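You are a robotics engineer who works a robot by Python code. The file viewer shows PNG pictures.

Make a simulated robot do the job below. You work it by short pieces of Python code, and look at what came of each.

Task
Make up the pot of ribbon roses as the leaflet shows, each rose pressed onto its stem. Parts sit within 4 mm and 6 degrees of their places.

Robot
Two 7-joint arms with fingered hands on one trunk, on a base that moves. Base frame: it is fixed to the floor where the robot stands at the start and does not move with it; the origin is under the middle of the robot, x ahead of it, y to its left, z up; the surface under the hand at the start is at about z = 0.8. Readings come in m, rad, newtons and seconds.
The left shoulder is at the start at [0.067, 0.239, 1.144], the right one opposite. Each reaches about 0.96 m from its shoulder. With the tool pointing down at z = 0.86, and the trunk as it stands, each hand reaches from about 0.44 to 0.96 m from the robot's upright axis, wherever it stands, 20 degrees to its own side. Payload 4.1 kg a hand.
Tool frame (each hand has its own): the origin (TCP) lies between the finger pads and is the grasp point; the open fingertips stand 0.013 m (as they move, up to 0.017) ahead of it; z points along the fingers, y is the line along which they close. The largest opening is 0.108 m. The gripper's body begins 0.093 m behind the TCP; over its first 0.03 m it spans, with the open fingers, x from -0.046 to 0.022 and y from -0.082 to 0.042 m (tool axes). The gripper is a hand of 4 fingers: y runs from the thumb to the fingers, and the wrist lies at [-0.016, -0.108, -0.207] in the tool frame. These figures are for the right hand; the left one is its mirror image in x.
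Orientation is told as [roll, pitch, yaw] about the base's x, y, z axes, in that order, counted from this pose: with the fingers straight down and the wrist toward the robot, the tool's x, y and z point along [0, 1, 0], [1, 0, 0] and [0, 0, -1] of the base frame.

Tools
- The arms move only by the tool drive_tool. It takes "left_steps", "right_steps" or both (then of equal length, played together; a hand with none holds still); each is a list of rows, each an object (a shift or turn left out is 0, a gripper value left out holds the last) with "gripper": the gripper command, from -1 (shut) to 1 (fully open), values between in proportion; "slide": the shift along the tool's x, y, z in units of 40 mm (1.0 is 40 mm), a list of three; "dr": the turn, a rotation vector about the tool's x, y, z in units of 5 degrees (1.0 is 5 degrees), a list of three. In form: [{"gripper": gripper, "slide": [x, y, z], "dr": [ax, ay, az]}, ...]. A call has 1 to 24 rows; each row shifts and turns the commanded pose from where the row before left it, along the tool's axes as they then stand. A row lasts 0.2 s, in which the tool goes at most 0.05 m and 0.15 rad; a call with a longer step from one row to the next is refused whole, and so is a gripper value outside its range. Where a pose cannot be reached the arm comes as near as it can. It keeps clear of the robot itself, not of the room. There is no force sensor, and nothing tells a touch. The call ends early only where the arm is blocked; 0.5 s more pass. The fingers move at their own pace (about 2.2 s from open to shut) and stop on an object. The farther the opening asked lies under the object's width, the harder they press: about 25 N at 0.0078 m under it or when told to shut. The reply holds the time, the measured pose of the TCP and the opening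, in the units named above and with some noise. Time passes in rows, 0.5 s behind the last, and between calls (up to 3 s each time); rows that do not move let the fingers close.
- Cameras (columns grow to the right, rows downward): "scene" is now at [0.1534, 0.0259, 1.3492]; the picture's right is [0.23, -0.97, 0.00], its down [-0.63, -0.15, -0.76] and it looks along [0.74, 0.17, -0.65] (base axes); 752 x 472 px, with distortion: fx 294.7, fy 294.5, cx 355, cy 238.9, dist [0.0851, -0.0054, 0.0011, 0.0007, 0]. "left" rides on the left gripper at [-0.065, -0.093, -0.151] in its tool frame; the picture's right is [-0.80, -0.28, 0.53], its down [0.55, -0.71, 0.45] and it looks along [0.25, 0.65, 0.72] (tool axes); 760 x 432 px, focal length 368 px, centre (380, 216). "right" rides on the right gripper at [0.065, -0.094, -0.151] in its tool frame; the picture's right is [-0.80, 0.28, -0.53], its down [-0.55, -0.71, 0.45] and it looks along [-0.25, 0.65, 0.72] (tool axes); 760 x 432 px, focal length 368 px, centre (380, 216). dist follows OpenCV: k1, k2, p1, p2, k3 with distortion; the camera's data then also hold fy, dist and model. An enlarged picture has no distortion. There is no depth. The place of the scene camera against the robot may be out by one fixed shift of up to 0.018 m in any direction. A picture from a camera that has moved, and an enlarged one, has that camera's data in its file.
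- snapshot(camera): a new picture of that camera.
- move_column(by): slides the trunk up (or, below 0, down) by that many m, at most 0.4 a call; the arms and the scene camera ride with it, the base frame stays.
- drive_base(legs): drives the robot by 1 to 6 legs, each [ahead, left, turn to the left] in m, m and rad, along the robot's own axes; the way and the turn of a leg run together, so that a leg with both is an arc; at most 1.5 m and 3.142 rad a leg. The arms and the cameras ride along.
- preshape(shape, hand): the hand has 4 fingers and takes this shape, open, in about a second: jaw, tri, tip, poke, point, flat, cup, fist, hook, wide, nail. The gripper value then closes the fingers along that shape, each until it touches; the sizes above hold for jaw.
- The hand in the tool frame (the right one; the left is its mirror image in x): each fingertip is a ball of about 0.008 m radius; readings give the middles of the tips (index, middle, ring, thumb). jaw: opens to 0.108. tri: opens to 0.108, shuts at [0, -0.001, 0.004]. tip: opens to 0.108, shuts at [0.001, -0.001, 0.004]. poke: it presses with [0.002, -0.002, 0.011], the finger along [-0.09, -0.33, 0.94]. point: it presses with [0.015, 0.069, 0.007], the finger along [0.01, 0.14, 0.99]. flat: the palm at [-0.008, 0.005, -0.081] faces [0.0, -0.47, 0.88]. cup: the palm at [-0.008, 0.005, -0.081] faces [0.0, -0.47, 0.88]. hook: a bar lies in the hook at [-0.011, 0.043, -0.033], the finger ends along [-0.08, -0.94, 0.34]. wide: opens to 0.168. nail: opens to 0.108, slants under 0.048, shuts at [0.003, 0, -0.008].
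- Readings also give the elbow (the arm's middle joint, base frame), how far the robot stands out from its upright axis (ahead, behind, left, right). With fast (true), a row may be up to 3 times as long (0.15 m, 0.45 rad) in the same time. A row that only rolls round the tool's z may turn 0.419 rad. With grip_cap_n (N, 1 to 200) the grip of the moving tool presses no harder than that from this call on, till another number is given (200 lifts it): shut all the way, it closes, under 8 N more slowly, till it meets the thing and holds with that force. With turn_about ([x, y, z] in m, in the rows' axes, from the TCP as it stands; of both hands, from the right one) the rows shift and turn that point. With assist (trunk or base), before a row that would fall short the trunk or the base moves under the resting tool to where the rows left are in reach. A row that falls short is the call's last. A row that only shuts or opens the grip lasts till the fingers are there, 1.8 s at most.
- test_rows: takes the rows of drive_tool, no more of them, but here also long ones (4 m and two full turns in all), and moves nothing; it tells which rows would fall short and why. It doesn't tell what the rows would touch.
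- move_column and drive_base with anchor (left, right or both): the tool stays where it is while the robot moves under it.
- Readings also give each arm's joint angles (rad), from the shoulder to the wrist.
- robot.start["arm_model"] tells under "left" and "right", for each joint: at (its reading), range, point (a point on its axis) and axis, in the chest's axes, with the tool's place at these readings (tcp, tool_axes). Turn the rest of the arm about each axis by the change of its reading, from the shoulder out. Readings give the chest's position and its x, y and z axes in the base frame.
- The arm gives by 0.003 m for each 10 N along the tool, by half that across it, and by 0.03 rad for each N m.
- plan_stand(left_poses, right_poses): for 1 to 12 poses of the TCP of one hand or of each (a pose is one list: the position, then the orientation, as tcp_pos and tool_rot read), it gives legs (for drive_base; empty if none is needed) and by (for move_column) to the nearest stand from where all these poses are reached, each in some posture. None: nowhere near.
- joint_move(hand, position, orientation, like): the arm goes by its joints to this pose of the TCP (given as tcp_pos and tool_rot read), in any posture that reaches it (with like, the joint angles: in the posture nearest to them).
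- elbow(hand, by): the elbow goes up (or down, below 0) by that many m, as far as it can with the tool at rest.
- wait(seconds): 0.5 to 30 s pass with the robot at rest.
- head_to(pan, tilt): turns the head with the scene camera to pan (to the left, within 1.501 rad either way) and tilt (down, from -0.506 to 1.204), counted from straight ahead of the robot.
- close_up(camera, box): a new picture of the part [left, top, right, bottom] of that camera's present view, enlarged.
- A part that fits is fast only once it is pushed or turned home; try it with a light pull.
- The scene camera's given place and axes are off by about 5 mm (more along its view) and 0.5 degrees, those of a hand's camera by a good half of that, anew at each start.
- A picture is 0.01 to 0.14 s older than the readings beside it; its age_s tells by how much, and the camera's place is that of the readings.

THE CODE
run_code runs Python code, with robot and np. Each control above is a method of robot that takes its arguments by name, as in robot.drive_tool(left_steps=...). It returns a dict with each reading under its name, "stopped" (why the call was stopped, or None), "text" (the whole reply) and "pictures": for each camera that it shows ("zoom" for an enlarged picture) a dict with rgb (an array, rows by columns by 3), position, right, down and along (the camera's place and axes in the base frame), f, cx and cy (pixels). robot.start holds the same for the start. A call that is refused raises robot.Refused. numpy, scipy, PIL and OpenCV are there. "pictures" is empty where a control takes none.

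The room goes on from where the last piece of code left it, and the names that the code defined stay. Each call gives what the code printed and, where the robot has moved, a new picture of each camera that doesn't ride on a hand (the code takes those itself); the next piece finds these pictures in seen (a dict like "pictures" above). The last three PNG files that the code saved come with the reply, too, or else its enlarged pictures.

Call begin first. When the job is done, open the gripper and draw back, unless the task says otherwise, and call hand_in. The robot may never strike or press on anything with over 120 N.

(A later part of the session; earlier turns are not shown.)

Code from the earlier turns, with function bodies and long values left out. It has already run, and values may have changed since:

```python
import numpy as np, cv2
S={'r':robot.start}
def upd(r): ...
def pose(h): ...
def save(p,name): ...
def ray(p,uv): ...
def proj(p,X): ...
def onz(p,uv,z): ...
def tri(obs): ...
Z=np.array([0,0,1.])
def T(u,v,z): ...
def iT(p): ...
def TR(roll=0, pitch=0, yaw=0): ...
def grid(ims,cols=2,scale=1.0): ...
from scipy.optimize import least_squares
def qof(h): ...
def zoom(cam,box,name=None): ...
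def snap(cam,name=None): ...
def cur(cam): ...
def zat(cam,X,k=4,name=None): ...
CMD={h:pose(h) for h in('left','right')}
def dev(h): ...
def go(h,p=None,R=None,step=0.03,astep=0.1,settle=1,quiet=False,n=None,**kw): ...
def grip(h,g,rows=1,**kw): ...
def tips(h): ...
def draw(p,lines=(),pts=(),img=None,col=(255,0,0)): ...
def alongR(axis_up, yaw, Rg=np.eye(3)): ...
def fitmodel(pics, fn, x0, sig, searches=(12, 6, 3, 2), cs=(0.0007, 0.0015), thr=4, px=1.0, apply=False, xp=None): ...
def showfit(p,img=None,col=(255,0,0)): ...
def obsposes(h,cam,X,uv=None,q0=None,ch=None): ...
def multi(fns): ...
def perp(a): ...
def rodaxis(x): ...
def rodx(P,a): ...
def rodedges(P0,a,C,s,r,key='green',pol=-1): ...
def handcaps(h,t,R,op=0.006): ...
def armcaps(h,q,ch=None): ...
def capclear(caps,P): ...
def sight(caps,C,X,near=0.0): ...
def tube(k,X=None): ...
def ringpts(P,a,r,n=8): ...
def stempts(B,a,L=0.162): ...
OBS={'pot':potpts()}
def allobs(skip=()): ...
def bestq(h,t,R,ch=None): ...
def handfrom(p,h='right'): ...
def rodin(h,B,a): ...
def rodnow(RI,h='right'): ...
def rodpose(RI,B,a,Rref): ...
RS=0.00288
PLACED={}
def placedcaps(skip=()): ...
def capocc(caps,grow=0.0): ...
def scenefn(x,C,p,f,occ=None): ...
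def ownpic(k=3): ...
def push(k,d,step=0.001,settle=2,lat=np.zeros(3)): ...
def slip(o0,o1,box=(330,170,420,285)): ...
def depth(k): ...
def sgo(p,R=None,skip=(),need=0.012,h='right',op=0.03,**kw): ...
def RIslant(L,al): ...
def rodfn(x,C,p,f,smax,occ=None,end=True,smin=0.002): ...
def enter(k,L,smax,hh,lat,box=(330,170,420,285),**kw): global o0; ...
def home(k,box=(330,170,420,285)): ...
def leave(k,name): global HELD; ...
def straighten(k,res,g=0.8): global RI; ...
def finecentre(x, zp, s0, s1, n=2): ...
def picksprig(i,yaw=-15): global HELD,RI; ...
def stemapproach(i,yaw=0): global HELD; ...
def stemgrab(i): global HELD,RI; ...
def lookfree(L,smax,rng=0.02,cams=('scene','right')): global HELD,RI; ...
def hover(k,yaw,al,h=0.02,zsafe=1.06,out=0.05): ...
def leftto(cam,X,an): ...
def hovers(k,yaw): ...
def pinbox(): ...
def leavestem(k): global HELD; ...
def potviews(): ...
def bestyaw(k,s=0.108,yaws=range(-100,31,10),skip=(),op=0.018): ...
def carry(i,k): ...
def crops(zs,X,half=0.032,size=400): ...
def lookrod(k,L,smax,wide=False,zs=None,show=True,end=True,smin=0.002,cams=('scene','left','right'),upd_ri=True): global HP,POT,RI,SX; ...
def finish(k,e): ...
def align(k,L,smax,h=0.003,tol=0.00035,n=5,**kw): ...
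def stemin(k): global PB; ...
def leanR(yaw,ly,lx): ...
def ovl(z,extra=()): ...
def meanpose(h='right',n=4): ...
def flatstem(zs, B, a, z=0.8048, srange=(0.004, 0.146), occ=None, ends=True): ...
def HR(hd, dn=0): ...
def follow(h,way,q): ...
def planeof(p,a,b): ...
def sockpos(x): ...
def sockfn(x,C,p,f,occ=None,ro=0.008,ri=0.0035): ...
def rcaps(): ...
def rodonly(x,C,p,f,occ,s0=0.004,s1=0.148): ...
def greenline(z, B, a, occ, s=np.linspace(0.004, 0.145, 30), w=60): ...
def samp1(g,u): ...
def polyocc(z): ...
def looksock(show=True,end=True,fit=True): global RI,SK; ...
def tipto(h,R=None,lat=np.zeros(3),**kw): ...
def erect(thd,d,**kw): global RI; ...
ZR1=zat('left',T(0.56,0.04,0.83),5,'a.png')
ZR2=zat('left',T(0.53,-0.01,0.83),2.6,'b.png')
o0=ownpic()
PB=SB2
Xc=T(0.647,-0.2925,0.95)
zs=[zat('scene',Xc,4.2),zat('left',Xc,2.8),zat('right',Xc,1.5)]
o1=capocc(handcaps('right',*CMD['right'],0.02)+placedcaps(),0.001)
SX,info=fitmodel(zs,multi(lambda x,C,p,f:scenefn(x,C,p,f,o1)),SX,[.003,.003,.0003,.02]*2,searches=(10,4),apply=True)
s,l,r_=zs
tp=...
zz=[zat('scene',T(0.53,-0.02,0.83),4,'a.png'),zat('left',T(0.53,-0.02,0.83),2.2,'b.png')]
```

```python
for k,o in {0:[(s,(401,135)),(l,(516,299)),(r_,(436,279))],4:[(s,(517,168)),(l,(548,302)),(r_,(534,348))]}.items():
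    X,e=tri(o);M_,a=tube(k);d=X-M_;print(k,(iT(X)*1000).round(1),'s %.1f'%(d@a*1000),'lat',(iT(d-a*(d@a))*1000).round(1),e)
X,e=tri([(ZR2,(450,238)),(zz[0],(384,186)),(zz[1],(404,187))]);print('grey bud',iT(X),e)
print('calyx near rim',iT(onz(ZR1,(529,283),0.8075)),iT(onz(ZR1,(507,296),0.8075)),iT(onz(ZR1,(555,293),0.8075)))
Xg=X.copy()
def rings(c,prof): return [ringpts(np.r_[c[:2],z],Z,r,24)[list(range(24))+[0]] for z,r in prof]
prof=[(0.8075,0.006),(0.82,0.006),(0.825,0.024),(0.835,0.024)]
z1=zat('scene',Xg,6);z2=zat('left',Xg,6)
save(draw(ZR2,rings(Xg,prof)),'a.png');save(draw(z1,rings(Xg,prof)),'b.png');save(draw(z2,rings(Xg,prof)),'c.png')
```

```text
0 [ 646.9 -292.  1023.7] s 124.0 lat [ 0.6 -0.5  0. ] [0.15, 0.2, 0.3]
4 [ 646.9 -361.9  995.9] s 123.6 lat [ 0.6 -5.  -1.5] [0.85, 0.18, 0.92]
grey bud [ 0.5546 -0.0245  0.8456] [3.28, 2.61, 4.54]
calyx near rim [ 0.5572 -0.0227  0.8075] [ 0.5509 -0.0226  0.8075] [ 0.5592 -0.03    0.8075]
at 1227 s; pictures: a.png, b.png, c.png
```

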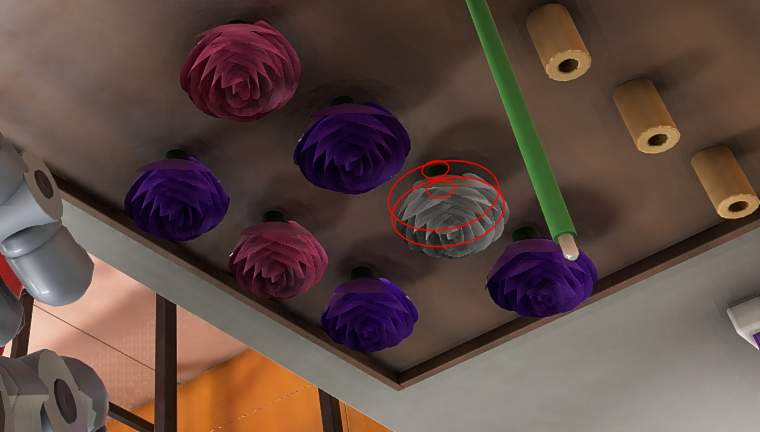

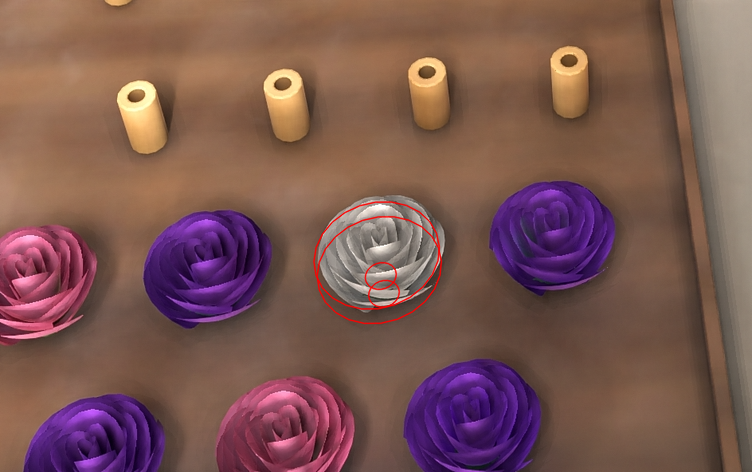

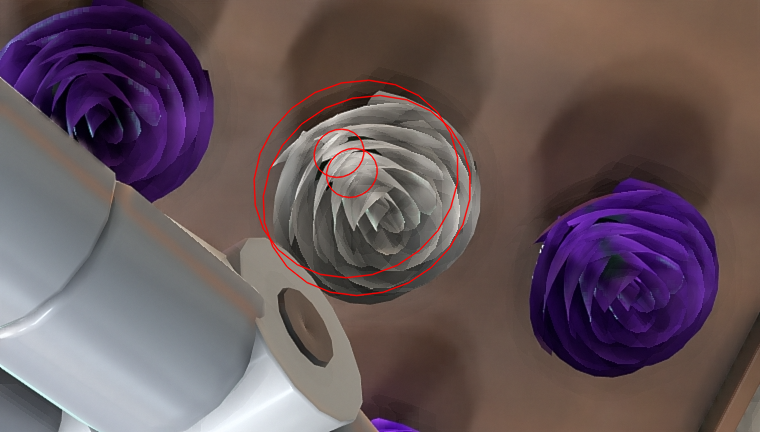

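```python
def rosemask(z,col):
    im=cv2.GaussianBlur(z['rgb'],(0,0),0.8).astype(np.float32)+3;R_,G_,B_=im[...,0],im[...,1],im[...,2]
    if col=='purple': m=(B_>G_*1.35)&(B_>R_*0.95)
    elif col=='pink': m=(R_>G_*1.55)&(B_>G_*1.08)&(R_>B_*1.1)
    else: m=((R_-B_)/(R_+B_)<0.085)&(B_<G_*1.15)
    return m.astype(np.uint8)
def rosecontour(z,X,col,r=0.025):
    m=rosemask(z,col);c=proj(z,X);w=r*z['f']/((X-z['position'])@np.array(z['along']))
    w*=np.linalg.norm(X-z['position'])/((X-z['position'])@np.array(z['along']))
    d=np.zeros_like(m);cv2.circle(d,(int(c[0]),int(c[1])),int(w*1.25),1,-1);m=m*d
    k=max(3,int(w*0.08)|1);m=cv2.morphologyEx(m,cv2.MORPH_CLOSE,np.ones((k,k),np.uint8));m=cv2.morphologyEx(m,cv2.MORPH_OPEN,np.ones((k,k),np.uint8))
    cs,_=cv2.findContours(m,cv2.RETR_EXTERNAL,cv2.CHAIN_APPROX_NONE);C=max(cs,key=cv2.contourArea)[:,0,:].astype(float)+0.5
    H,W=m.shape;C=C[(C[:,0]>2)&(C[:,0]<W-2)&(C[:,1]>2)&(C[:,1]<H-2)]
    return C[np.linspace(0,len(C)-1,60).astype(int)]
def rays(z,uv): return np.array([ray(z,u)[1] for u in uv])
def elldist(o,D,c,r,h,a=Z):
    Sx=np.eye(3)/r+np.outer(a,a)*(1/h-1/r);oo=Sx@(o-c);DD=D@Sx.T;DD/=np.linalg.norm(DD,axis=1)[:,None]
    return (np.linalg.norm(np.cross(oo,DD),axis=1)-1)*r
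def fitrose(zs,X,col,rh=None,zfix=None):
    Cs=[rosecontour(z,X,col) for z in zs];Ds=[rays(z,C) for z,C in zip(zs,Cs)]
    def res(x):
        e=np.concatenate([elldist(z['position'],D,x[:3],x[3],x[4]) for z,D in zip(zs,Ds)])/0.001
        pr=[] if rh is None else [(x[3]-rh[0])/0.0001,(x[4]-rh[1])/0.0001]
        if zfix: pr=pr+[(x[2]-zfix)/0.0001]
        return np.r_[np.sign(e)*np.sqrt(np.log1p(e*e)),pr]
    x=least_squares(res,np.r_[X,0.024,0.017],x_scale=0.001).x
    for z,C in zip(zs,Cs): z['cont']=C
    return x,[round(float(np.median(np.abs(elldist(z['position'],D,x[:3],x[3],x[4]))))*1000,2) for z,D in zip(zs,Ds)]
ROSE={}
for nm,col,uv in[('G','grey',(384,196)),('P1','purple',(499,186)),('P2','purple',(268,206)),('K1','pink',(150,217)),('P3','purple',(445,311)),('K2','pink',(320,323)),('P4','purple',(191,336))]:
    X=onz(zz[0],uv,0.834);zs=[zz[0],ZR2]+([z2] if nm in('G','P1') else [])
    x,e=fitrose(zs,X,col);ROSE[nm]=(col,x[:3]);print(nm,(iT(x[:3])*1000).round(1),(x[3:]*1000).round(1),e)
    if nm=='G':
        ims=[]
        for z in zs:
            im=z['rgb'].copy()
            for u in z['cont']: cv2.circle(im,(int(u[0]),int(u[1])),1,(255,0,0),-1)
            ims.append(im)
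        save(grid(ims,2,0.8),'a.png')
```

```text
G [554.6 -26.5 837.1] [23.5 11.8] [0.34, 0.6, 0.55]
P1 [555.9 -92.4 836.9] [23.5 13.1] [0.4, 0.62, 0.55]
P2 [553.6  39.3 836.8] [23.5 13.1] [0.36, 0.41]
K1 [552.6 104.9 836.8] [23.6 13. ] [0.36, 0.42]
P3 [480.7 -60.7 835.8] [23.7 15.3] [0.38, 0.47]
K2 [479.4   5.  836.4] [23.6 14.2] [0.36, 0.4]
P4 [477.9  70.7 837.3] [23.6 12.1] [0.32, 0.54]
at 1227 s; pictures: a.png
```

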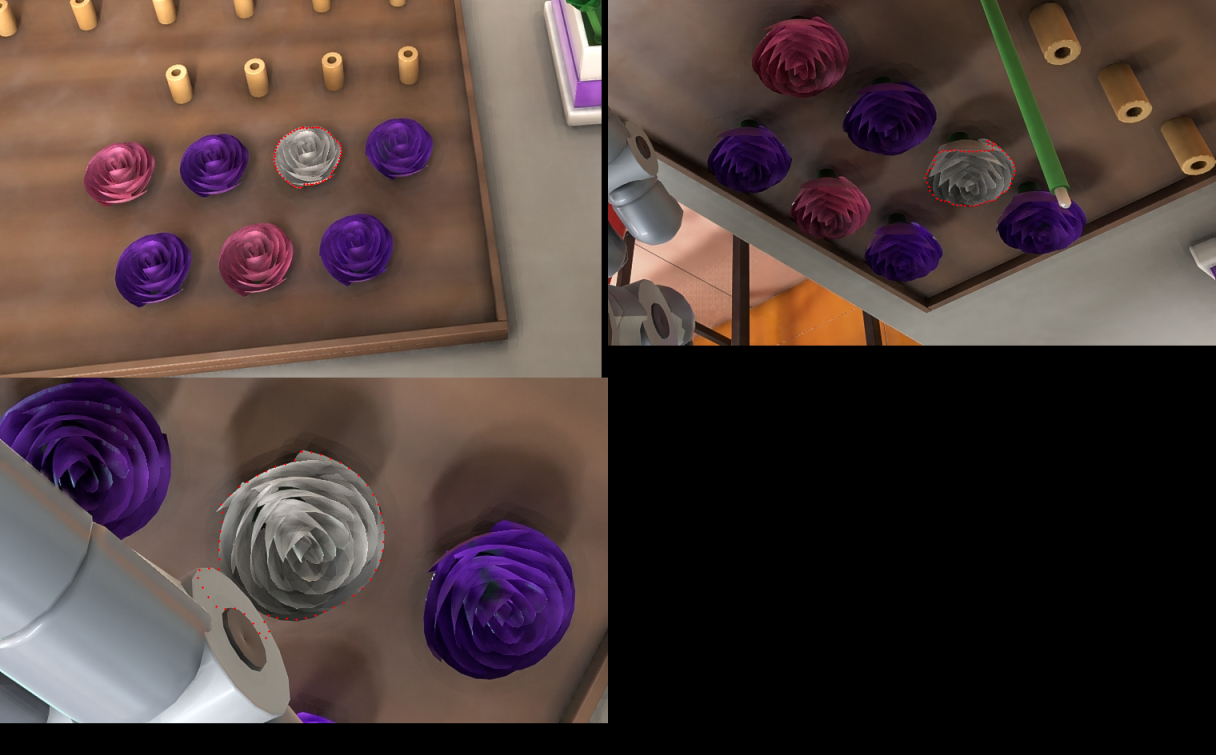

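```python
del OBS['roses']
def rosepts(c,a=Z): return np.vstack([ringpts(c+a*h,a,r,12) for h,r in[(-0.008,0.019),(0,0.0245),(0.008,0.021),(0.013,0.009)]])
for nm,(col,c) in ROSE.items(): c[2]=0.837;OBS[nm]=rosepts(c)
Xp=T(0.647,-0.2925,1.015);print(qof('left'),S['r']['chest position'])
for cam in[T(0.68,0.08,1.10),T(0.74,0.07,1.10),T(0.74,0.07,1.15),T(0.8,0.05,1.12)]:
    for m,a,pn,Rn,q in sorted(obsposes('left',cam,Xp)[:6],key=lambda o:o[1]):
        caps=handcaps('left',pn,Rn,0.02)+armcaps('left',q)
        print(iT(cam).round(2),round(m,2),a,iT(pn).round(2),q.round(1),'obs',round(capclear(caps,allobs())*1000))
```

```text
[ 1.759  1.223 -2.011  1.539 -0.386  1.103 -1.979] [0.0214, -0.0859, 1.2391]
[0.68 0.08 1.1 ] 0.76 -180 [ 0.62 -0.09  1.15] [ 1.5  1.  -1.8  1.6  0.4  1.  -0.9] obs 181
[0.68 0.08 1.1 ] 0.79 -160 [ 0.6  -0.09  1.13] [ 1.4  1.  -1.8  1.7  0.2  1.  -1.2] obs 172
[0.68 0.08 1.1 ] 0.81 -140 [ 0.58 -0.08  1.1 ] [ 1.4  1.  -1.8  1.7  0.1  0.9 -1.5] obs 156
[0.68 0.08 1.1 ] 0.85 -120 [ 0.57 -0.07  1.07] [ 1.3  1.  -1.7  1.6 -0.   0.9 -1.8] obs 137
[0.68 0.08 1.1 ] 0.87 -100 [ 0.57 -0.06  1.04] [ 1.2  1.  -1.7  1.5 -0.1  0.9 -2.1] obs 109
[0.68 0.08 1.1 ] 0.73 160 [ 0.66 -0.1   1.16] [ 1.5  0.9 -1.8  1.5  0.5  1.  -0.6] obs 184
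[0.74 0.07 1.1 ] 0.67 -180 [ 0.67 -0.1   1.15] [ 1.5  0.8 -1.8  1.2  0.3  1.3 -0.7] obs 172
[0.74 0.07 1.1 ] 0.7 -160 [ 0.64 -0.09  1.14] [ 1.5  0.8 -1.8  1.3  0.2  1.3 -1. ] obs 174
[0.74 0.07 1.1 ] 0.72 -140 [ 0.62 -0.08  1.12] [ 1.4  0.9 -1.8  1.3  0.1  1.3 -1.4] obs 168
[0.74 0.07 1.1 ] 0.75 -120 [ 0.61 -0.07  1.09] [ 1.4  0.9 -1.8  1.3  0.   1.3 -1.7] obs 154
[0.74 0.07 1.1 ] 0.78 -100 [ 0.61 -0.06  1.05] [ 1.3  0.8 -1.7  1.2 -0.1  1.2 -2.1] obs 132
[0.74 0.07 1.1 ] 0.65 160 [ 0.7  -0.11  1.16] [ 1.5  0.7 -1.8  1.1  0.4  1.4 -0.4] obs 170
[0.74 0.07 1.15] 0.71 -180 [ 0.67 -0.1   1.18] [ 1.6  0.8 -1.8  1.2  0.3  1.3 -0.6] obs 201
[0.74 0.07 1.15] 0.73 -160 [ 0.64 -0.09  1.17] [ 1.6  0.9 -1.8  1.3  0.2  1.3 -0.9] obs 196
[0.74 0.07 1.15] 0.75 -140 [ 0.62 -0.08  1.15] [ 1.5  0.9 -1.8  1.4  0.1  1.3 -1.2] obs 189
[0.74 0.07 1.15] 0.77 -120 [ 0.61 -0.06  1.12] [ 1.5  0.9 -1.8  1.3 -0.1  1.2 -1.6] obs 179
[0.74 0.07 1.15] 0.79 -100 [ 0.61 -0.05  1.09] [ 1.4  0.9 -1.8  1.3 -0.1  1.2 -1.9] obs 166
[0.74 0.07 1.15] 0.78 -80 [ 0.62 -0.04  1.06] [ 1.3  0.8 -1.7  1.2 -0.2  1.2 -2.2] obs 136
[0.8  0.05 1.12] 0.29 -160 [ 0.69 -0.1   1.16] [ 1.5  0.6 -1.8  0.8  0.2  1.7 -0.8] obs 187
[0.8  0.05 1.12] 0.32 -140 [ 0.66 -0.08  1.14] [ 1.5  0.6 -1.8  0.9  0.1  1.7 -1.2] obs 179
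[0.8  0.05 1.12] 0.35 -120 [ 0.65 -0.07  1.11] [ 1.4  0.7 -1.8  0.9  0.   1.7 -1.6] obs 172
[0.8  0.05 1.12] 0.38 -100 [ 0.65 -0.06  1.08] [ 1.4  0.6 -1.8  0.8 -0.   1.6 -1.9] obs 140
[0.8  0.05 1.12] 0.37 -80 [ 0.65 -0.05  1.05] [ 1.4  0.6 -1.8  0.7 -0.1  1.6 -2.3] obs 101
[0.8  0.05 1.12] 0.3 -60 [ 0.67 -0.05  1.02] [ 1.3  0.4 -1.9  0.4  0.   1.7 -2.7] obs 72
at 1227 s; pictures: none, as the robot has not moved
```

```python
LC4=T(0.72,0.09,1.11);LO4=leftto(LC4,Xp,-90);LP4=(LO4[0]+T(-0.04,0.36,0.22),LO4[1])
sgo(*LO4,h='left',need=0.03,settle=3);print(qof('left'))
save(zat('left',Xp,4),'a.png');save(zat('scene',Xp,6),'b.png')
sgo(LO4[0]+T(-0.01,0.1,0.15),h='left',need=0.03,settle=0);sgo(*LP4,h='left',need=0.03,settle=0);print(qof('left'))
c=ROSE['G'][1]
sgo(T(0.58,-0.12,1.10),TR(0,0,-10),settle=0)
upd(robot.preshape(shape='tri',hand='right'));r=grip('right',0.15,rows=2);print(r['right_opening'],tips('right'))
sgo(np.r_[c[:2],0.92],TR(0,0,-10),op=0.065,settle=3);print(qof('right'))
snap('right','c.png');
```

```text
[ 1.314  0.897 -1.789  1.337 -0.056  1.08  -2.306]
[ 1.485  1.375 -1.854  0.934 -0.091  1.976 -2.314]
dev right [-4.5 -0.3 -0.2] [-0. -2.  2.]
0.0627 [[  9.5  39.1   4. ]
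 [ -9.4  39.6   3.4]
 [-25.9  -8.  -60.6]
 [ -3.7 -39.5   2.5]]
[ 1.585  0.398 -1.587  1.716 -2.215  1.447 -1.206]
at 1242 s; pictures: scene, a.png, b.png, c.png
```

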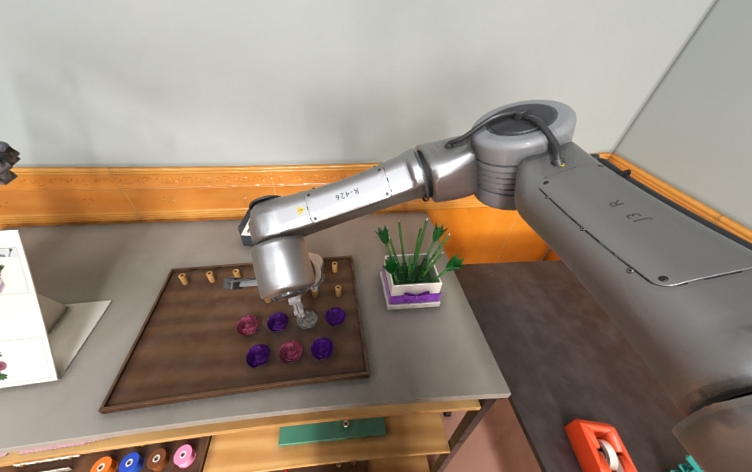

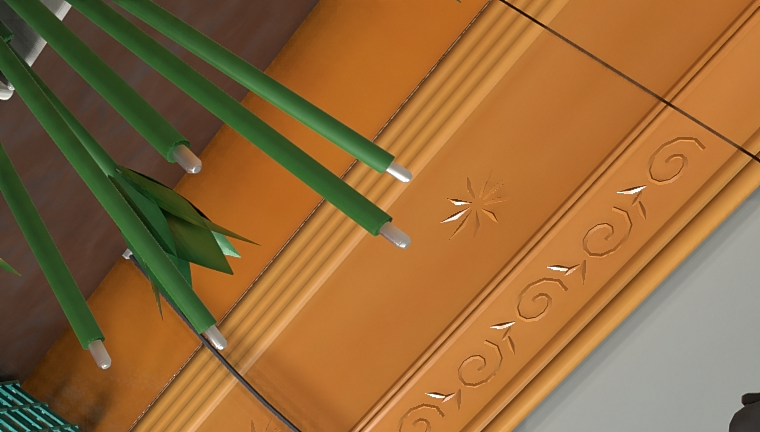

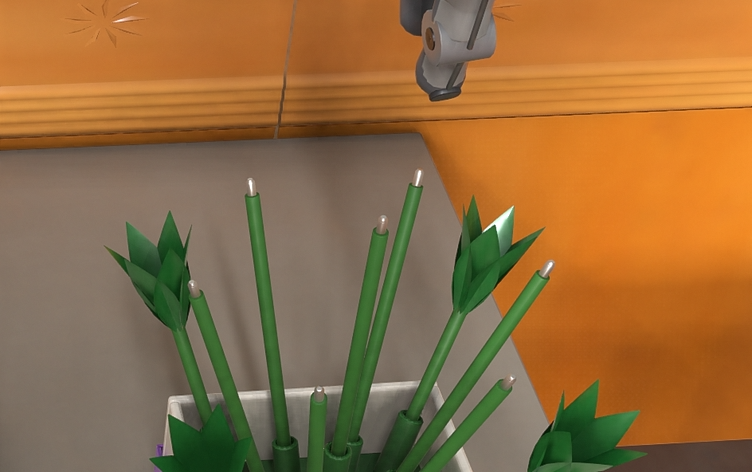

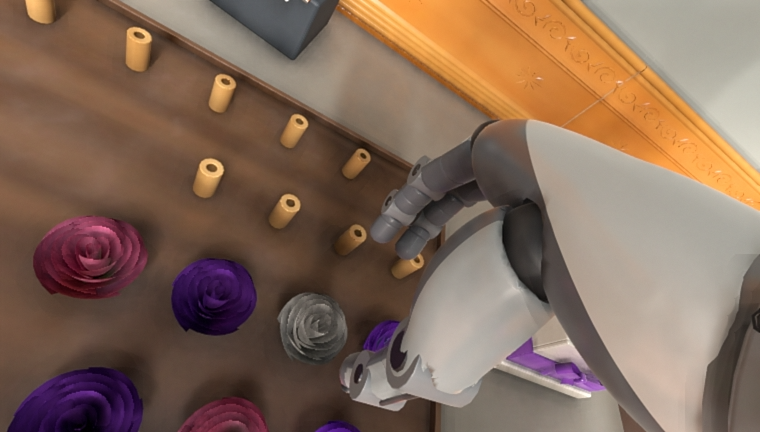

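```python
RH=(0.0236,0.0135);GC=np.array([0,0.0007,0.002])
def ownrose(nm,k=3):
    col,c=ROSE[nm];z=zat('right',c,k);x,e=fitrose([z],c,col,rh=RH,zfix=0.837);t,Rt=handfrom(z)
    return x[:3],Rt.T@(x[:3]-t),t-CMD['right'][0],z,e
def contpic(z,X=None):
    im=z['rgb'].copy()
    for u in z['cont']: cv2.circle(im,(int(u[0]),int(u[1])),1,(255,0,0),-1)
    return im if X is None else draw(z,[],X,img=im,col=(0,255,255))
X,rel,off,z,e=ownrose('G');print(iT(X),iT(ROSE['G'][1]),rel*1000,iT(off)*1000,e)
Rg=CMD['right'][1]
go('right',X-Rg@GC-off+[0,0,0.03],step=0.015,settle=3)
X,rel,off,z2,e=ownrose('G');print(iT(X),rel*1000,iT(off)*1000,e)
save(contpic(z,[X]),'a.png');save(contpic(z2,[X]),'b.png');save(zat('scene',X,6),'c.png')
```

```text
[ 0.5556 -0.0257  0.837 ] [ 0.5546 -0.0265  0.837 ] [ 1.6398  1.1629 83.5133] [-0.7945 -0.5198  0.5062] [0.4]
[ 0.5542 -0.026   0.837 ] [-0.1416  0.2782 32.075 ] [-1.8165 -0.7229  0.5828] [0.67]
at 1243 s; pictures: scene, a.png, b.png, c.png
```

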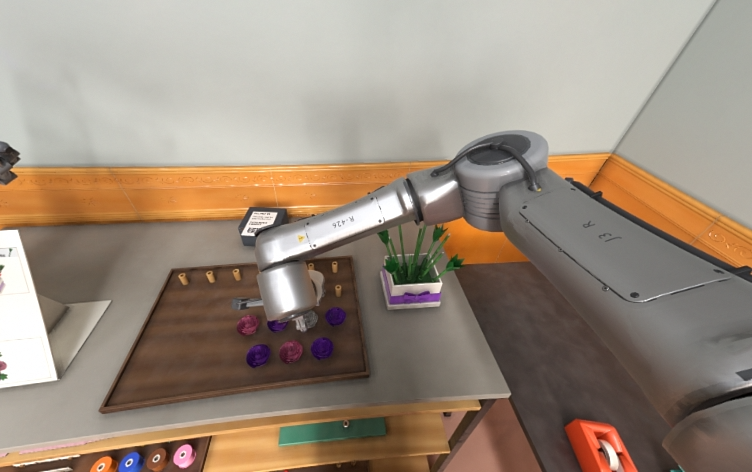

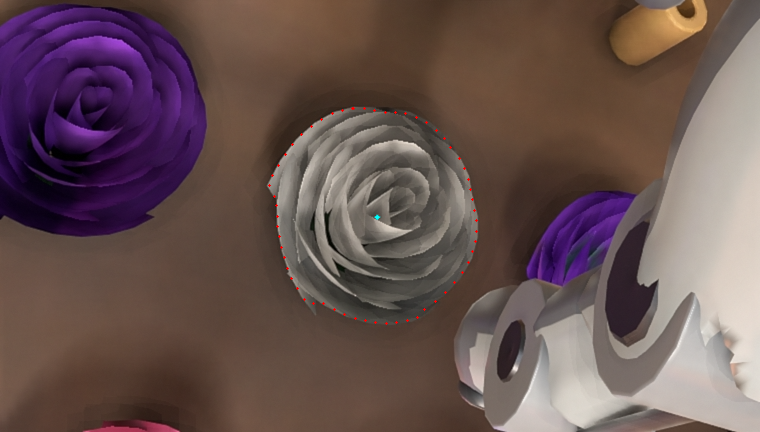

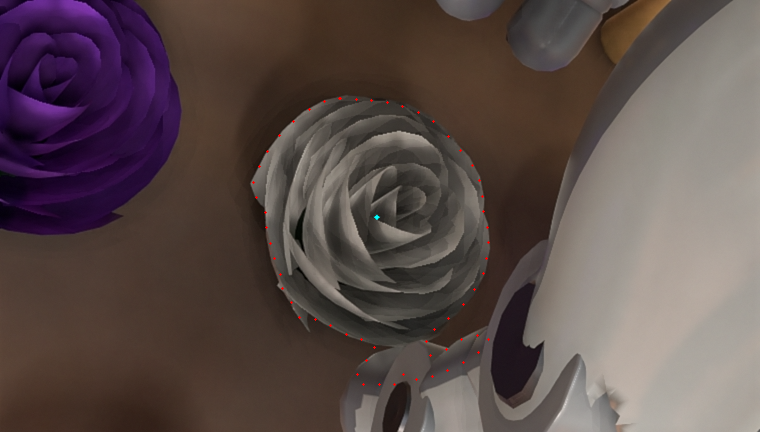

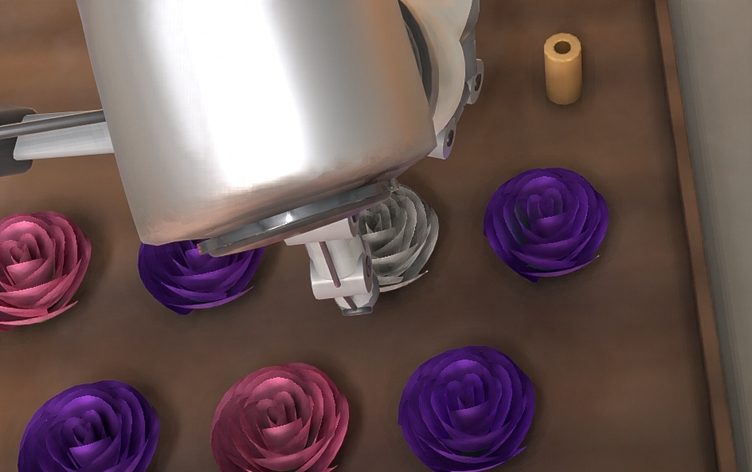

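```python
go('right',CMD['right'][0]+Rg@(rel-GC),step=0.008,settle=3)
r=grip('right',-0.05,rows=3,grip_cap_n=6);print(r['right_opening'],tips('right')[[0,1,3]].tolist(),dev('right'))
oa=zoom('right',[250,190,510,380]);sa=zat('scene',X,6)
r=grip('right',-1,rows=4,grip_cap_n=6);print(r['right_opening'],tips('right')[[0,1,3]].tolist(),dev('right'))
ob=zoom('right',[250,190,510,380]);sb=zat('scene',X,6)
save(grid([oa['rgb'],ob['rgb'],sa['rgb'],sb['rgb']],2,0.8),'a.png')
```

```text
0.0506 [[9.2, 32.5, 5.1000000000000005], [-9.700000000000001, 33.300000000000004, 4.3], [-3.0, -33.300000000000004, 2.7]] (array([-1.3428, -1.2311,  0.4838]), array([-0.6896, -3.9401,  2.5329]))
0.0416 [[9.2, 27.0, 4.0], [-8.7, 28.0, 3.7], [-2.3, -28.8, 2.2]] (array([-1.4406, -1.2102,  0.4838]), array([-0.6896, -3.9401,  2.5329]))
at 1248 s; pictures: scene, a.png
```

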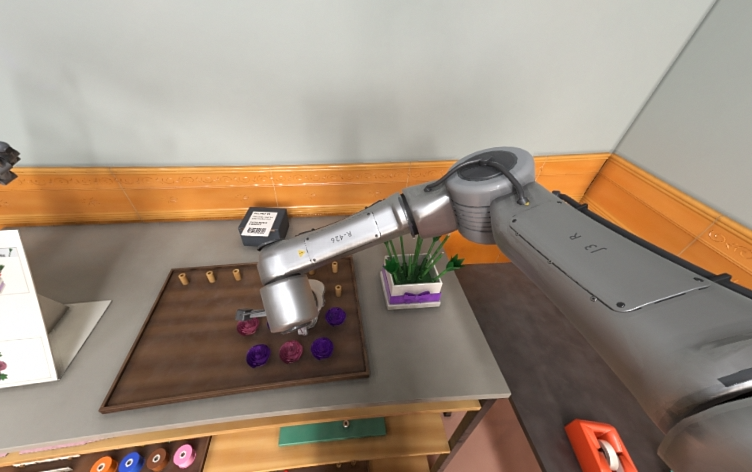

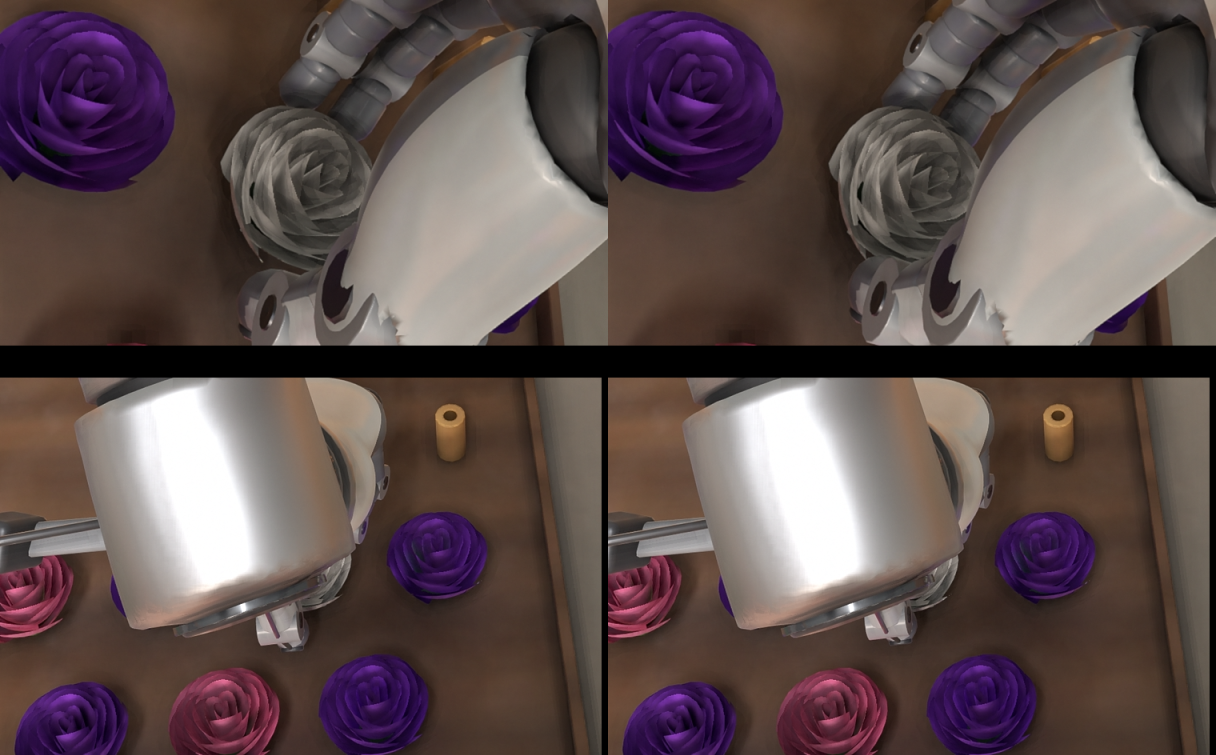

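```python
go('right',CMD['right'][0]+[0,0,0.03],step=0.008,settle=1);oc_=zoom('right',[250,190,510,380]);print(slip(ob,oc_,(300,150,440,290)),S['r']['right_opening'])
del OBS['G'];HELD=[(np.array([0,0,0.0]),np.array([0,0,0.01]),0.025)]
sgo(CMD['right'][0]+[0,0,0.25],op=0.045,step=0.03,settle=0)
sgo(T(0.62,-0.24,1.19),TR(22,0,-10),op=0.045,settle=0)
print(iT(CMD['right'][1][:,2]))
sgo(LO4[0]+T(-0.01,0.1,0.15),h='left',need=0.03,settle=0);sgo(*LO4,h='left',need=0.03,settle=3)
p,R=CMD['right'];zl=zat('left',p+R[:,2]*0.02,6,'a.png');zs1=zat('scene',p+R[:,2]*0.02,6,'b.png');od=zoom('right',[250,190,510,380]);print(slip(ob,od,(300,150,440,290)))
```

```text
(0, 0, 0.91) 0.0415
dev right [-3.  -0.7  1.7] [-3. -1.  2.]
[ 0.065   0.3689 -0.9272]
dev left [ 0.4 -2.7 -2. ] [-3. -4. -2.]
(1, -2, 0.55)
at 1260 s; pictures: scene, a.png, b.png
```

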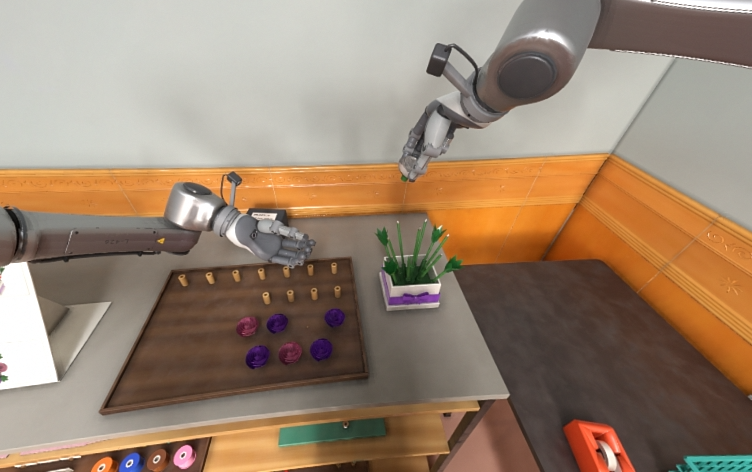

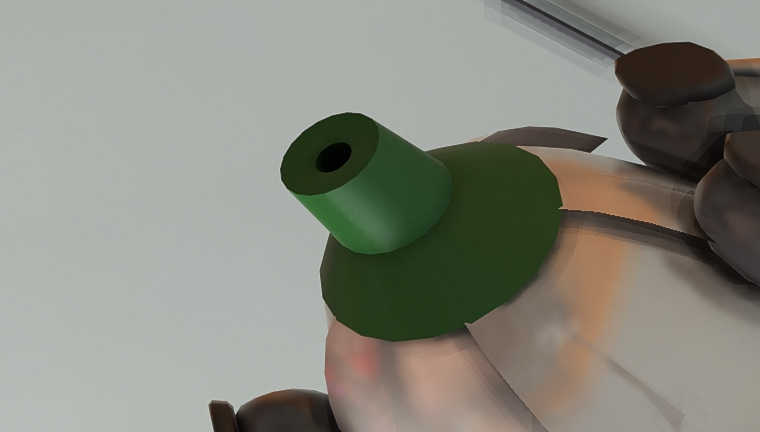

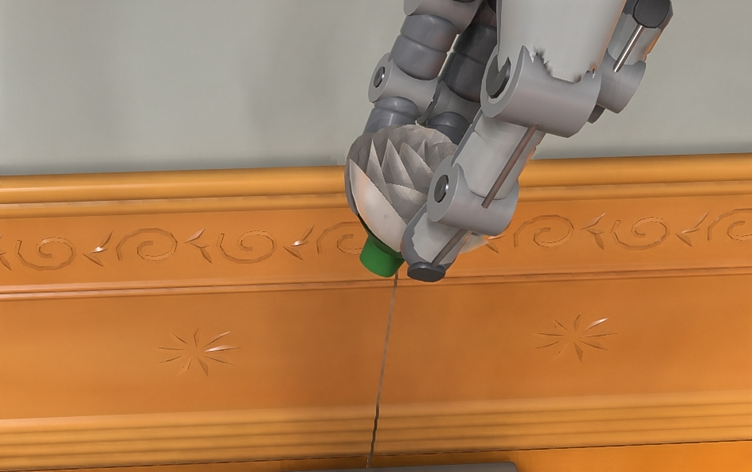

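```python
def circ(c,a,r,n=20):
    e1,e2=perp(a);t=np.linspace(0,2*np.pi,n,endpoint=False);D=np.outer(np.cos(t),e1)+np.outer(np.sin(t),e2);return c+r*D,np.cross(a,D),D
def calyxfn(x,g,C,p,f,occ=None,cone=True):
    B,a=rodaxis(x);r0,rh,r1,h1,r2,h2=g;below=(C-B)@a<0;E=[]
    P,Tn,D=circ(B,a,r0,28);near=np.einsum('ij,ij->i',D,C-P)/np.linalg.norm(C-B);E.append([P,Tn,D,(near<-0.1) if below else (near>0.15),'green',-1])
    P,Tn,D=circ(B,a,rh,12);E.append([P,Tn,D,np.full(12,(C-B)@a/np.linalg.norm(C-B)<-0.2),'lum',1])
    m=np.cross(a,B-C);m/=np.linalg.norm(m);s=np.linspace(0.0008,0.0065,7);rr=r0+(r1-r0)*s/h1
    for sg in(1,-1): E.append([B+np.outer(s,a)+sg*np.outer(rr,m),np.tile(a,(7,1)),np.tile(sg*m,(7,1)),np.ones(7,bool),'green',-1])
    P,Tn,D=circ(B+a*h2,a,r2,36);near=np.einsum('ij,ij->i',D,C-P)/np.linalg.norm(C-B);el=(C-B)@a/np.linalg.norm(C-B)
    E.append([P,Tn,D+a*0.5,(near>0.0)&(el<0.3)&cone,'green',-1])
    if f and occ:
        for e in E: e[3]=e[3]&~occ(C,e[0])
    return E
Bq,e=tri([(zl,(333,156)),(zs1,(376,268))]);print(R.T@(Bq-p)*1000,e)
CG=np.array([0.0058,0.0019,0.0068,0.009,0.0135,0.0145])
def tipcaps():
    t,R=CMD['right'];ft=np.array(S['r']['right_fingertips']);return [(t+R@f_,t+R@(f_*[1,1.25,1]+[0,0,-0.035]),0.0095) for f_ in ft[[0,1,3]]]
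oc=capocc(tipcaps(),0.001)
for z in(zl,zs1): z['cs']=(0.001,0.002)
y,info=fitmodel([zl,zs1],multi(lambda x,C,p,f:calyxfn(x[:5],x[5:],C,p,f,oc)),np.r_[rodx(Bq,-R[:,2]),CG],[.003,.003,.003,.1,.1,.001,.0005,.001,1e-5,.002,.003],searches=(20,10,4,2.5))
B,a=rodaxis(y[:5]);CG=y[5:];print(CG*1000,R.T@(B-p)*1000,R.T@a,info);save(showfit(zl),'a.png');save(showfit(zs1),'b.png')
```

```text
[-3.8557 -2.0882 28.7798] [0.56, 0.56]
[ 6.0088  2.0704  7.0154  9.     13.9832 12.5905] [-3.5279 -1.7763 28.4514] [-0.0445 -0.0243 -0.9987] [('left', 58, 54, 0.46), ('scene', 21, 21, 0.4)]
at 1260 s; pictures: a.png, b.png
```

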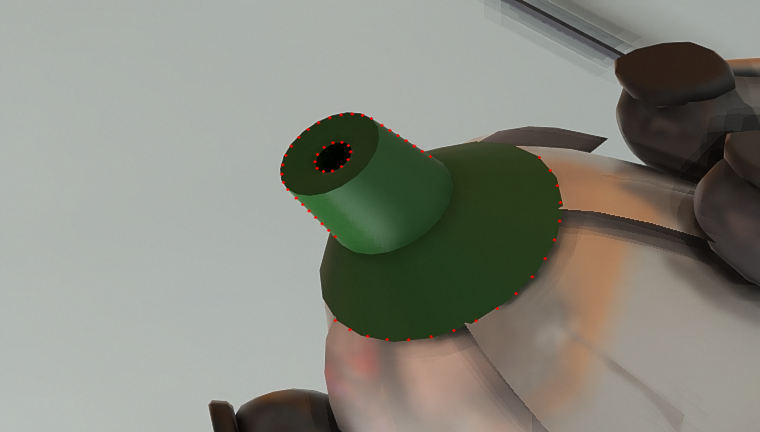

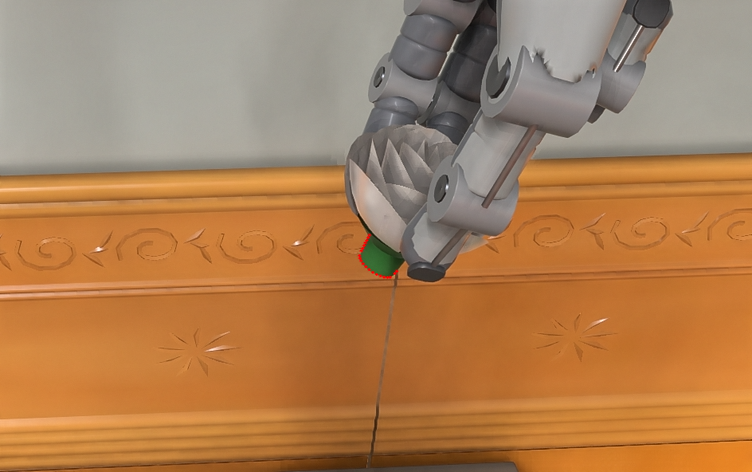

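```python
RI=(np.array([-0.002,-0.001,0.0295]),np.array([0,0,-1.]))
PINL=0.008
def pinfn(x,C,p,f,occ=None,lo=0.045):
    Sx,a=rodaxis(x);E=[rodedges(Sx,a,C,-np.linspace(0.001,lo,16),RS,'green',-1),rodedges(Sx,a,C,np.linspace(0.0025,0.0052,4),0.0018,'rgb',None)]
    m=np.cross(a,Sx-C);m/=np.linalg.norm(m);n=np.cross(a,m);n*=-np.sign(n@(C-Sx))*np.sign(a@(C-Sx))
    t=np.radians([-25,0,25]);D=np.outer(np.cos(t),n)+np.outer(np.sin(t),m)
    E.append([Sx+a*PINL+D*0.001,np.cross(a,D),a+D*0.3,np.ones(3,bool),'rgb',None])
    t=np.radians([-20,-10,0,10,20]);D=-np.outer(np.cos(t),n)+np.outer(np.sin(t),m)
    E.append([Sx+D*0.0018,np.cross(a,D),a-D*0.3,np.ones(5,bool),'green',-1])
    if f and occ:
        for e in E: e[3]=e[3]&~occ(C,e[0])
    return E
TIP={}
for k,o in {0:(646.9,-292.0,1023.7),1:(647.3,-221.8,997.2),2:(707.1,-257.,996.9),3:(708.,-327.4,995.9),4:(646.9,-361.9,995.9),5:(587.1,-327.6,995.6),6:(586.9,-257.4,996.6)}.items():
    X=T(*o)/1000;M_,a=tube(k);a=X-(M_-a*0.017);a/=np.linalg.norm(a);TIP[k]=(X-a*PINL,a)
    OBS['S%d'%k]=stempts(X-a*0.158,a,0.158);PLACED['S%d'%k]=[(M_,X,0.0035)]
def rosepose(k,gap,yaw=None,lat=np.zeros(3)):
    Sx,a=TIP[k];Rr=CMD['right'][1] if yaw is None else alongR(a,yaw)
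    return rodpose(RI,Sx+a*(PINL+gap)+lat,a,Rr)
def rosecaps(B,a): return [(B+a*0.005,B+a*0.012,0.006),(B+a*0.03,B+a*0.031,0.02)]
def lookrose(k,wide=False,show=True,updtip=True,updri=True,cams=('scene','left')):
    global RI
    Sx,at=TIP[k];B,a=rodnow(RI);Xm=(Sx+B)/2
    zs=[zat(c,Xm,6) for c in cams]
    for z in zs: z['cs']=(0.0015,0.003)
    others=placedcaps(['S%d'%k]);tc=tipcaps()
    o1=capocc(others+tc+rosecaps(B,a),0.0007);o2=capocc(others+tc,0.0007)
    x0=rodx(Sx,at)
    x0,info=fitmodel(zs,multi(lambda x,C,p,f:pinfn(x,C,p,f,o1)),x0,[.002,.002,.0005,.01,.01],searches=(16,8,3) if wide else (8,3),apply=True)
    for z in zs: z['cs']=(1e-5,1e-5)
    x1,info1=fitmodel(zs,multi(lambda x,C,p,f:calyxfn(x,CG,C,p,f,o2)),rodx(B,a),[.004,.004,.003,.015,.015],searches=(26,12,5) if wide else (12,5))
    for z in zs: z['cs']=(0.0005,0.001)
    y,info=fitmodel(zs,multi(lambda x,C,p,f:pinfn(x[:5],C,p,f,o1)+calyxfn(x[5:],CG,C,p,f,o2)),np.r_[x0,x1],[.002,.002,.001,.01,.01,.003,.003,.003,.015,.015],searches=(4,2.5),thr=3)
    Sx2,at2=rodaxis(y[:5]);B2,a2=rodaxis(y[5:])
    if updtip: TIP[k]=(Sx2,at2)
    if updri: RI=(rodin('right',B2,a2)[0],RI[1])
    d=B2-Sx2;gap=d@at2-PINL;lat=d-at2*(d@at2)
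    print('gap %.2f lat %s |%.2f| rose tilt %s tipmove %s'%(gap*1000,(iT(lat)*1000).round(2),np.linalg.norm(lat)*1000,np.degrees(iT(a2-at2)).round(1),(iT(Sx2-Sx)*1000).round(1)),[(i[1],i[2]) for i in info],'RI',(rodin('right',B2,a2)[0]*1000).round(1))
    S['crop']=crops(zs,(Sx2+B2)/2+at2*0.002,half=0.026,size=480);S['zs']=zs
    if show: save(S['crop'],'a.png')
    return gap,lat
sc=cur('scene')['position'];print(iT(sc))
for yaw in(-70,-60,-45,10,20,30):
    p,R=rosepose(0,0.002,yaw);b=bestq('right',p,R);ft=np.array(S['r']['right_fingertips'])
    print(yaw,b[0].round(2),b[1].round(1),round(sight(handcaps('right',p,R,0.045)+armcaps('right',b[1]),sc,TIP[0][0]+[0,0,0.01])*1000),round(capclear(handcaps('right',p,R,0.045)+armcaps('right',b[1]),np.array([CMD['left'][0]]))*1000))
```

```text
[ 0.1534 -0.0985  1.4387]
-70 0.45 [ 1.9  0.8 -1.9  1.5 -1.7  1.6 -0.9] 17 206
-60 0.48 [ 1.8  0.8 -1.8  1.6 -1.8  1.5 -1. ] 12 201
-45 0.56 [ 1.8  0.9 -1.7  1.7 -1.9  1.4 -1.2] 6 196
10 0.75 [ 1.7  1.2 -1.6  1.8 -1.8  0.9 -2.2] 6 246
20 0.51 [ 1.6  1.2 -1.7  1.7 -1.7  0.7 -2.5] 10 239
30 0.18 [ 1.6  1.2 -1.6  1.7 -1.5  0.7 -2.8] 15 231
at 1260 s; pictures: none, as the robot has not moved
```

```python
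p,R=rosepose(0,0.015,18)
sgo(p+[0,0,0.05],R,op=0.045,settle=0);sgo(p,need=0.003,op=0.045,step=0.015,settle=3);print(qof('right'))
lookrose(0,True)
```

```text
[ 1.422  1.215 -1.293  1.759 -1.799  0.974 -2.491]
gap 12.36 lat [ 0.15  1.08 -0.  ] |1.09| rose tilt [-1.2 -3.5 -0.1] tipmove [-0.3 -0.1  0.2] [(75, 66), (92, 74)] RI [-0.9 -0.9 31.9]
at 1265 s; pictures: scene, a.png
```

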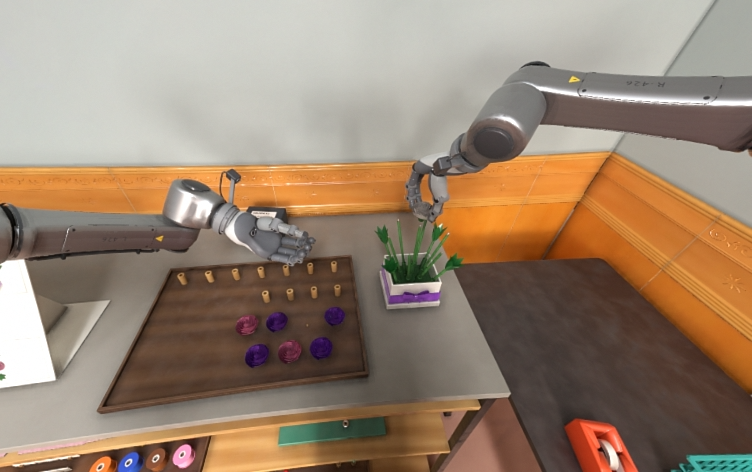

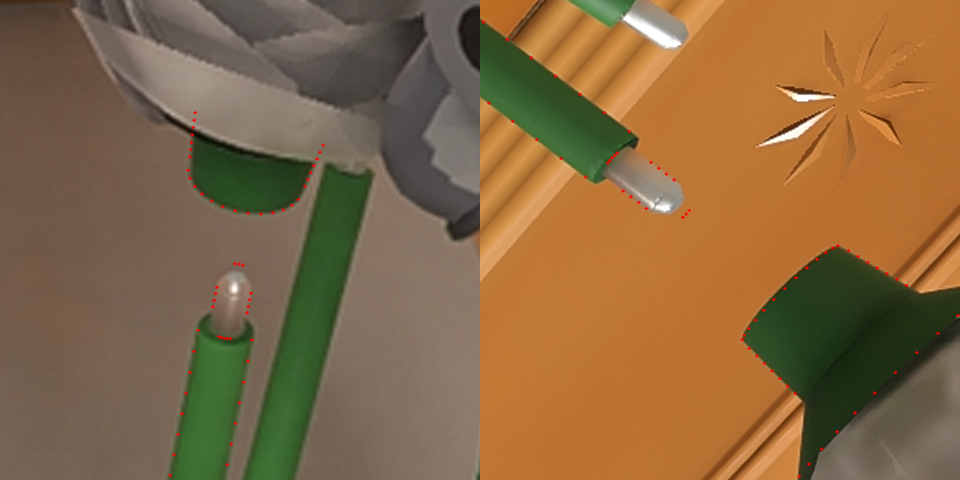

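```python
PINL=0.0074
def alignrose(k,gap=0.0015,tol=0.0005,n=4):
    for it in range(n):
        p,R=rosepose(k,gap);a=TIP[k][1]
        go('right',p+a*0.003,R,step=0.004,astep=0.015,settle=1,quiet=True);go('right',p,step=0.0015,settle=3,quiet=True)
        g,lat=lookrose(k)
        if np.linalg.norm(lat)<tol: break
    return g,lat
go('right',*rosepose(0,0.006),step=0.004,settle=3,quiet=True);lookrose(0)
g,lat=alignrose(0)
```

```text
gap 7.10 lat [-0.48  0.9  -0.  ] |1.02| rose tilt [ 1.1 -1.4 -0. ] tipmove [-0.2 -0.   0.3] [(74, 64), (92, 71)] RI [ 0.2 -1.3 30.5]
gap 1.18 lat [0.78 0.16 0.  ] |0.79| rose tilt [-0.5  0.2 -0. ] tipmove [-0.3 -0.1  0.9] [(69, 58), (89, 72)] RI [ 0.1 -0.8 29.9]
gap 2.26 lat [-1.16 -0.53 -0.  ] |1.28| rose tilt [ 1.2 -1.4 -0. ] tipmove [-0.   0.2  0. ] [(71, 58), (89, 74)] RI [ 0.2 -2.  29.1]
gap 1.30 lat [ 0.2  -1.35  0.  ] |1.36| rose tilt [-0.8 -2.  -0. ] tipmove [-0.   0.   0.1] [(71, 58), (88, 80)] RI [-1.1 -2.3 29.3]
gap 1.38 lat [ 0.04  1.16 -0.  ] |1.16| rose tilt [-0.3 -3.8 -0.1] tipmove [0.  0.1 0.1] [(72, 64), (89, 79)] RI [ 0.1 -1.8 29.3]
at 1276 s; pictures: scene, a.png
```

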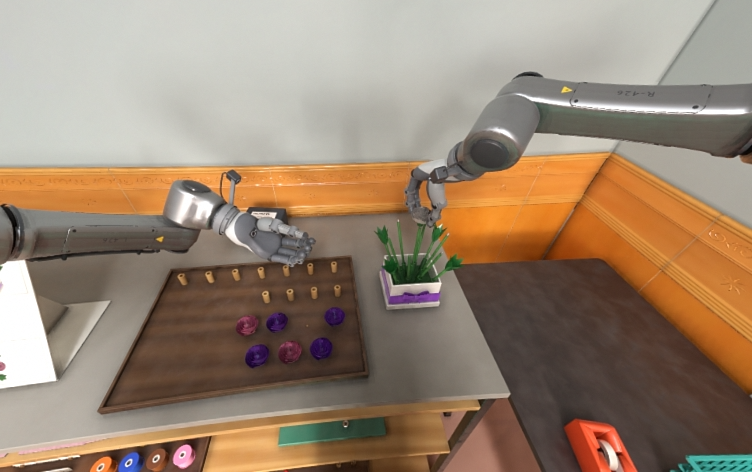

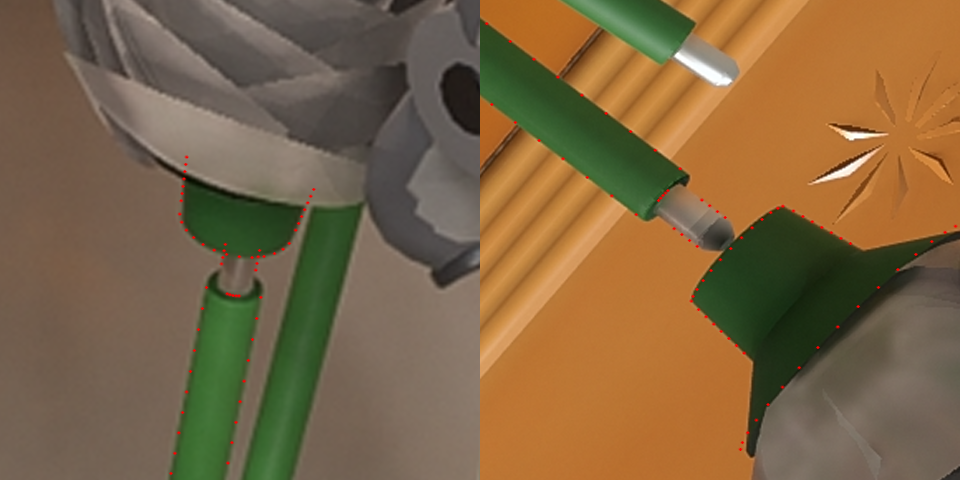

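```python
RI=(np.array([-0.0001,-0.0017,0.0294]),RI[1])
def alignrose(k,gap=0.0012,tol=0.0006,n=5,gain=0.5,first=True):
    global RI
    for it in range(n):
        p,R=rosepose(k,gap);a=TIP[k][1];old=RI[0]
        if it or first:go('right',p+a*0.002,R,step=0.004,astep=0.015,settle=0,quiet=True)
        go('right',p,step=0.002,settle=3,quiet=True)
        g,lat=lookrose(k);RI=(old+(RI[0]-old)*gain,RI[1])
        if np.linalg.norm(lat)<tol: break
    return g,lat
g,lat=alignrose(0,n=3);c0=S['crop']
def pushr(k,d,step=0.0015,settle=3,lat=np.zeros(3)):
    at=TIP[k][1];go('right',CMD['right'][0]-at*d+lat,step=step,settle=settle,quiet=True);return round((pose('right')[0]-CMD['right'][0])@at*1000,1)
print(pushr(0,0,settle=0),pushr(0,g+0.0028,lat=-lat*0.4));lookrose(0,updtip=False,updri=False);save(np.vstack([c0,S['crop']]),'a.png')
```

```text
gap 1.30 lat [ 0.07  0.74 -0.  ] |0.74| rose tilt [-0.7 -4.5 -0.2] tipmove [-0.   0.2  0.1] [(72, 61), (89, 76)] RI [ 0.8 -1.4 29.2]
gap 1.54 lat [-0.51  0.22 -0.  ] |0.55| rose tilt [-0.4 -4.5 -0.2] tipmove [-0.1  0.2  0.1] [(72, 60), (89, 76)] RI [ 0.9 -1.9 28.9]
-0.1 0.5
gap -1.88 lat [0.13 0.43 0.  ] |0.44| rose tilt [-1.2 -1.7 -0. ] tipmove [ 0.4 -0.7 -0. ] [(63, 51), (80, 72)] RI [ 0.2 -1.3 28. ]
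at 1283 s; pictures: scene, a.png
```

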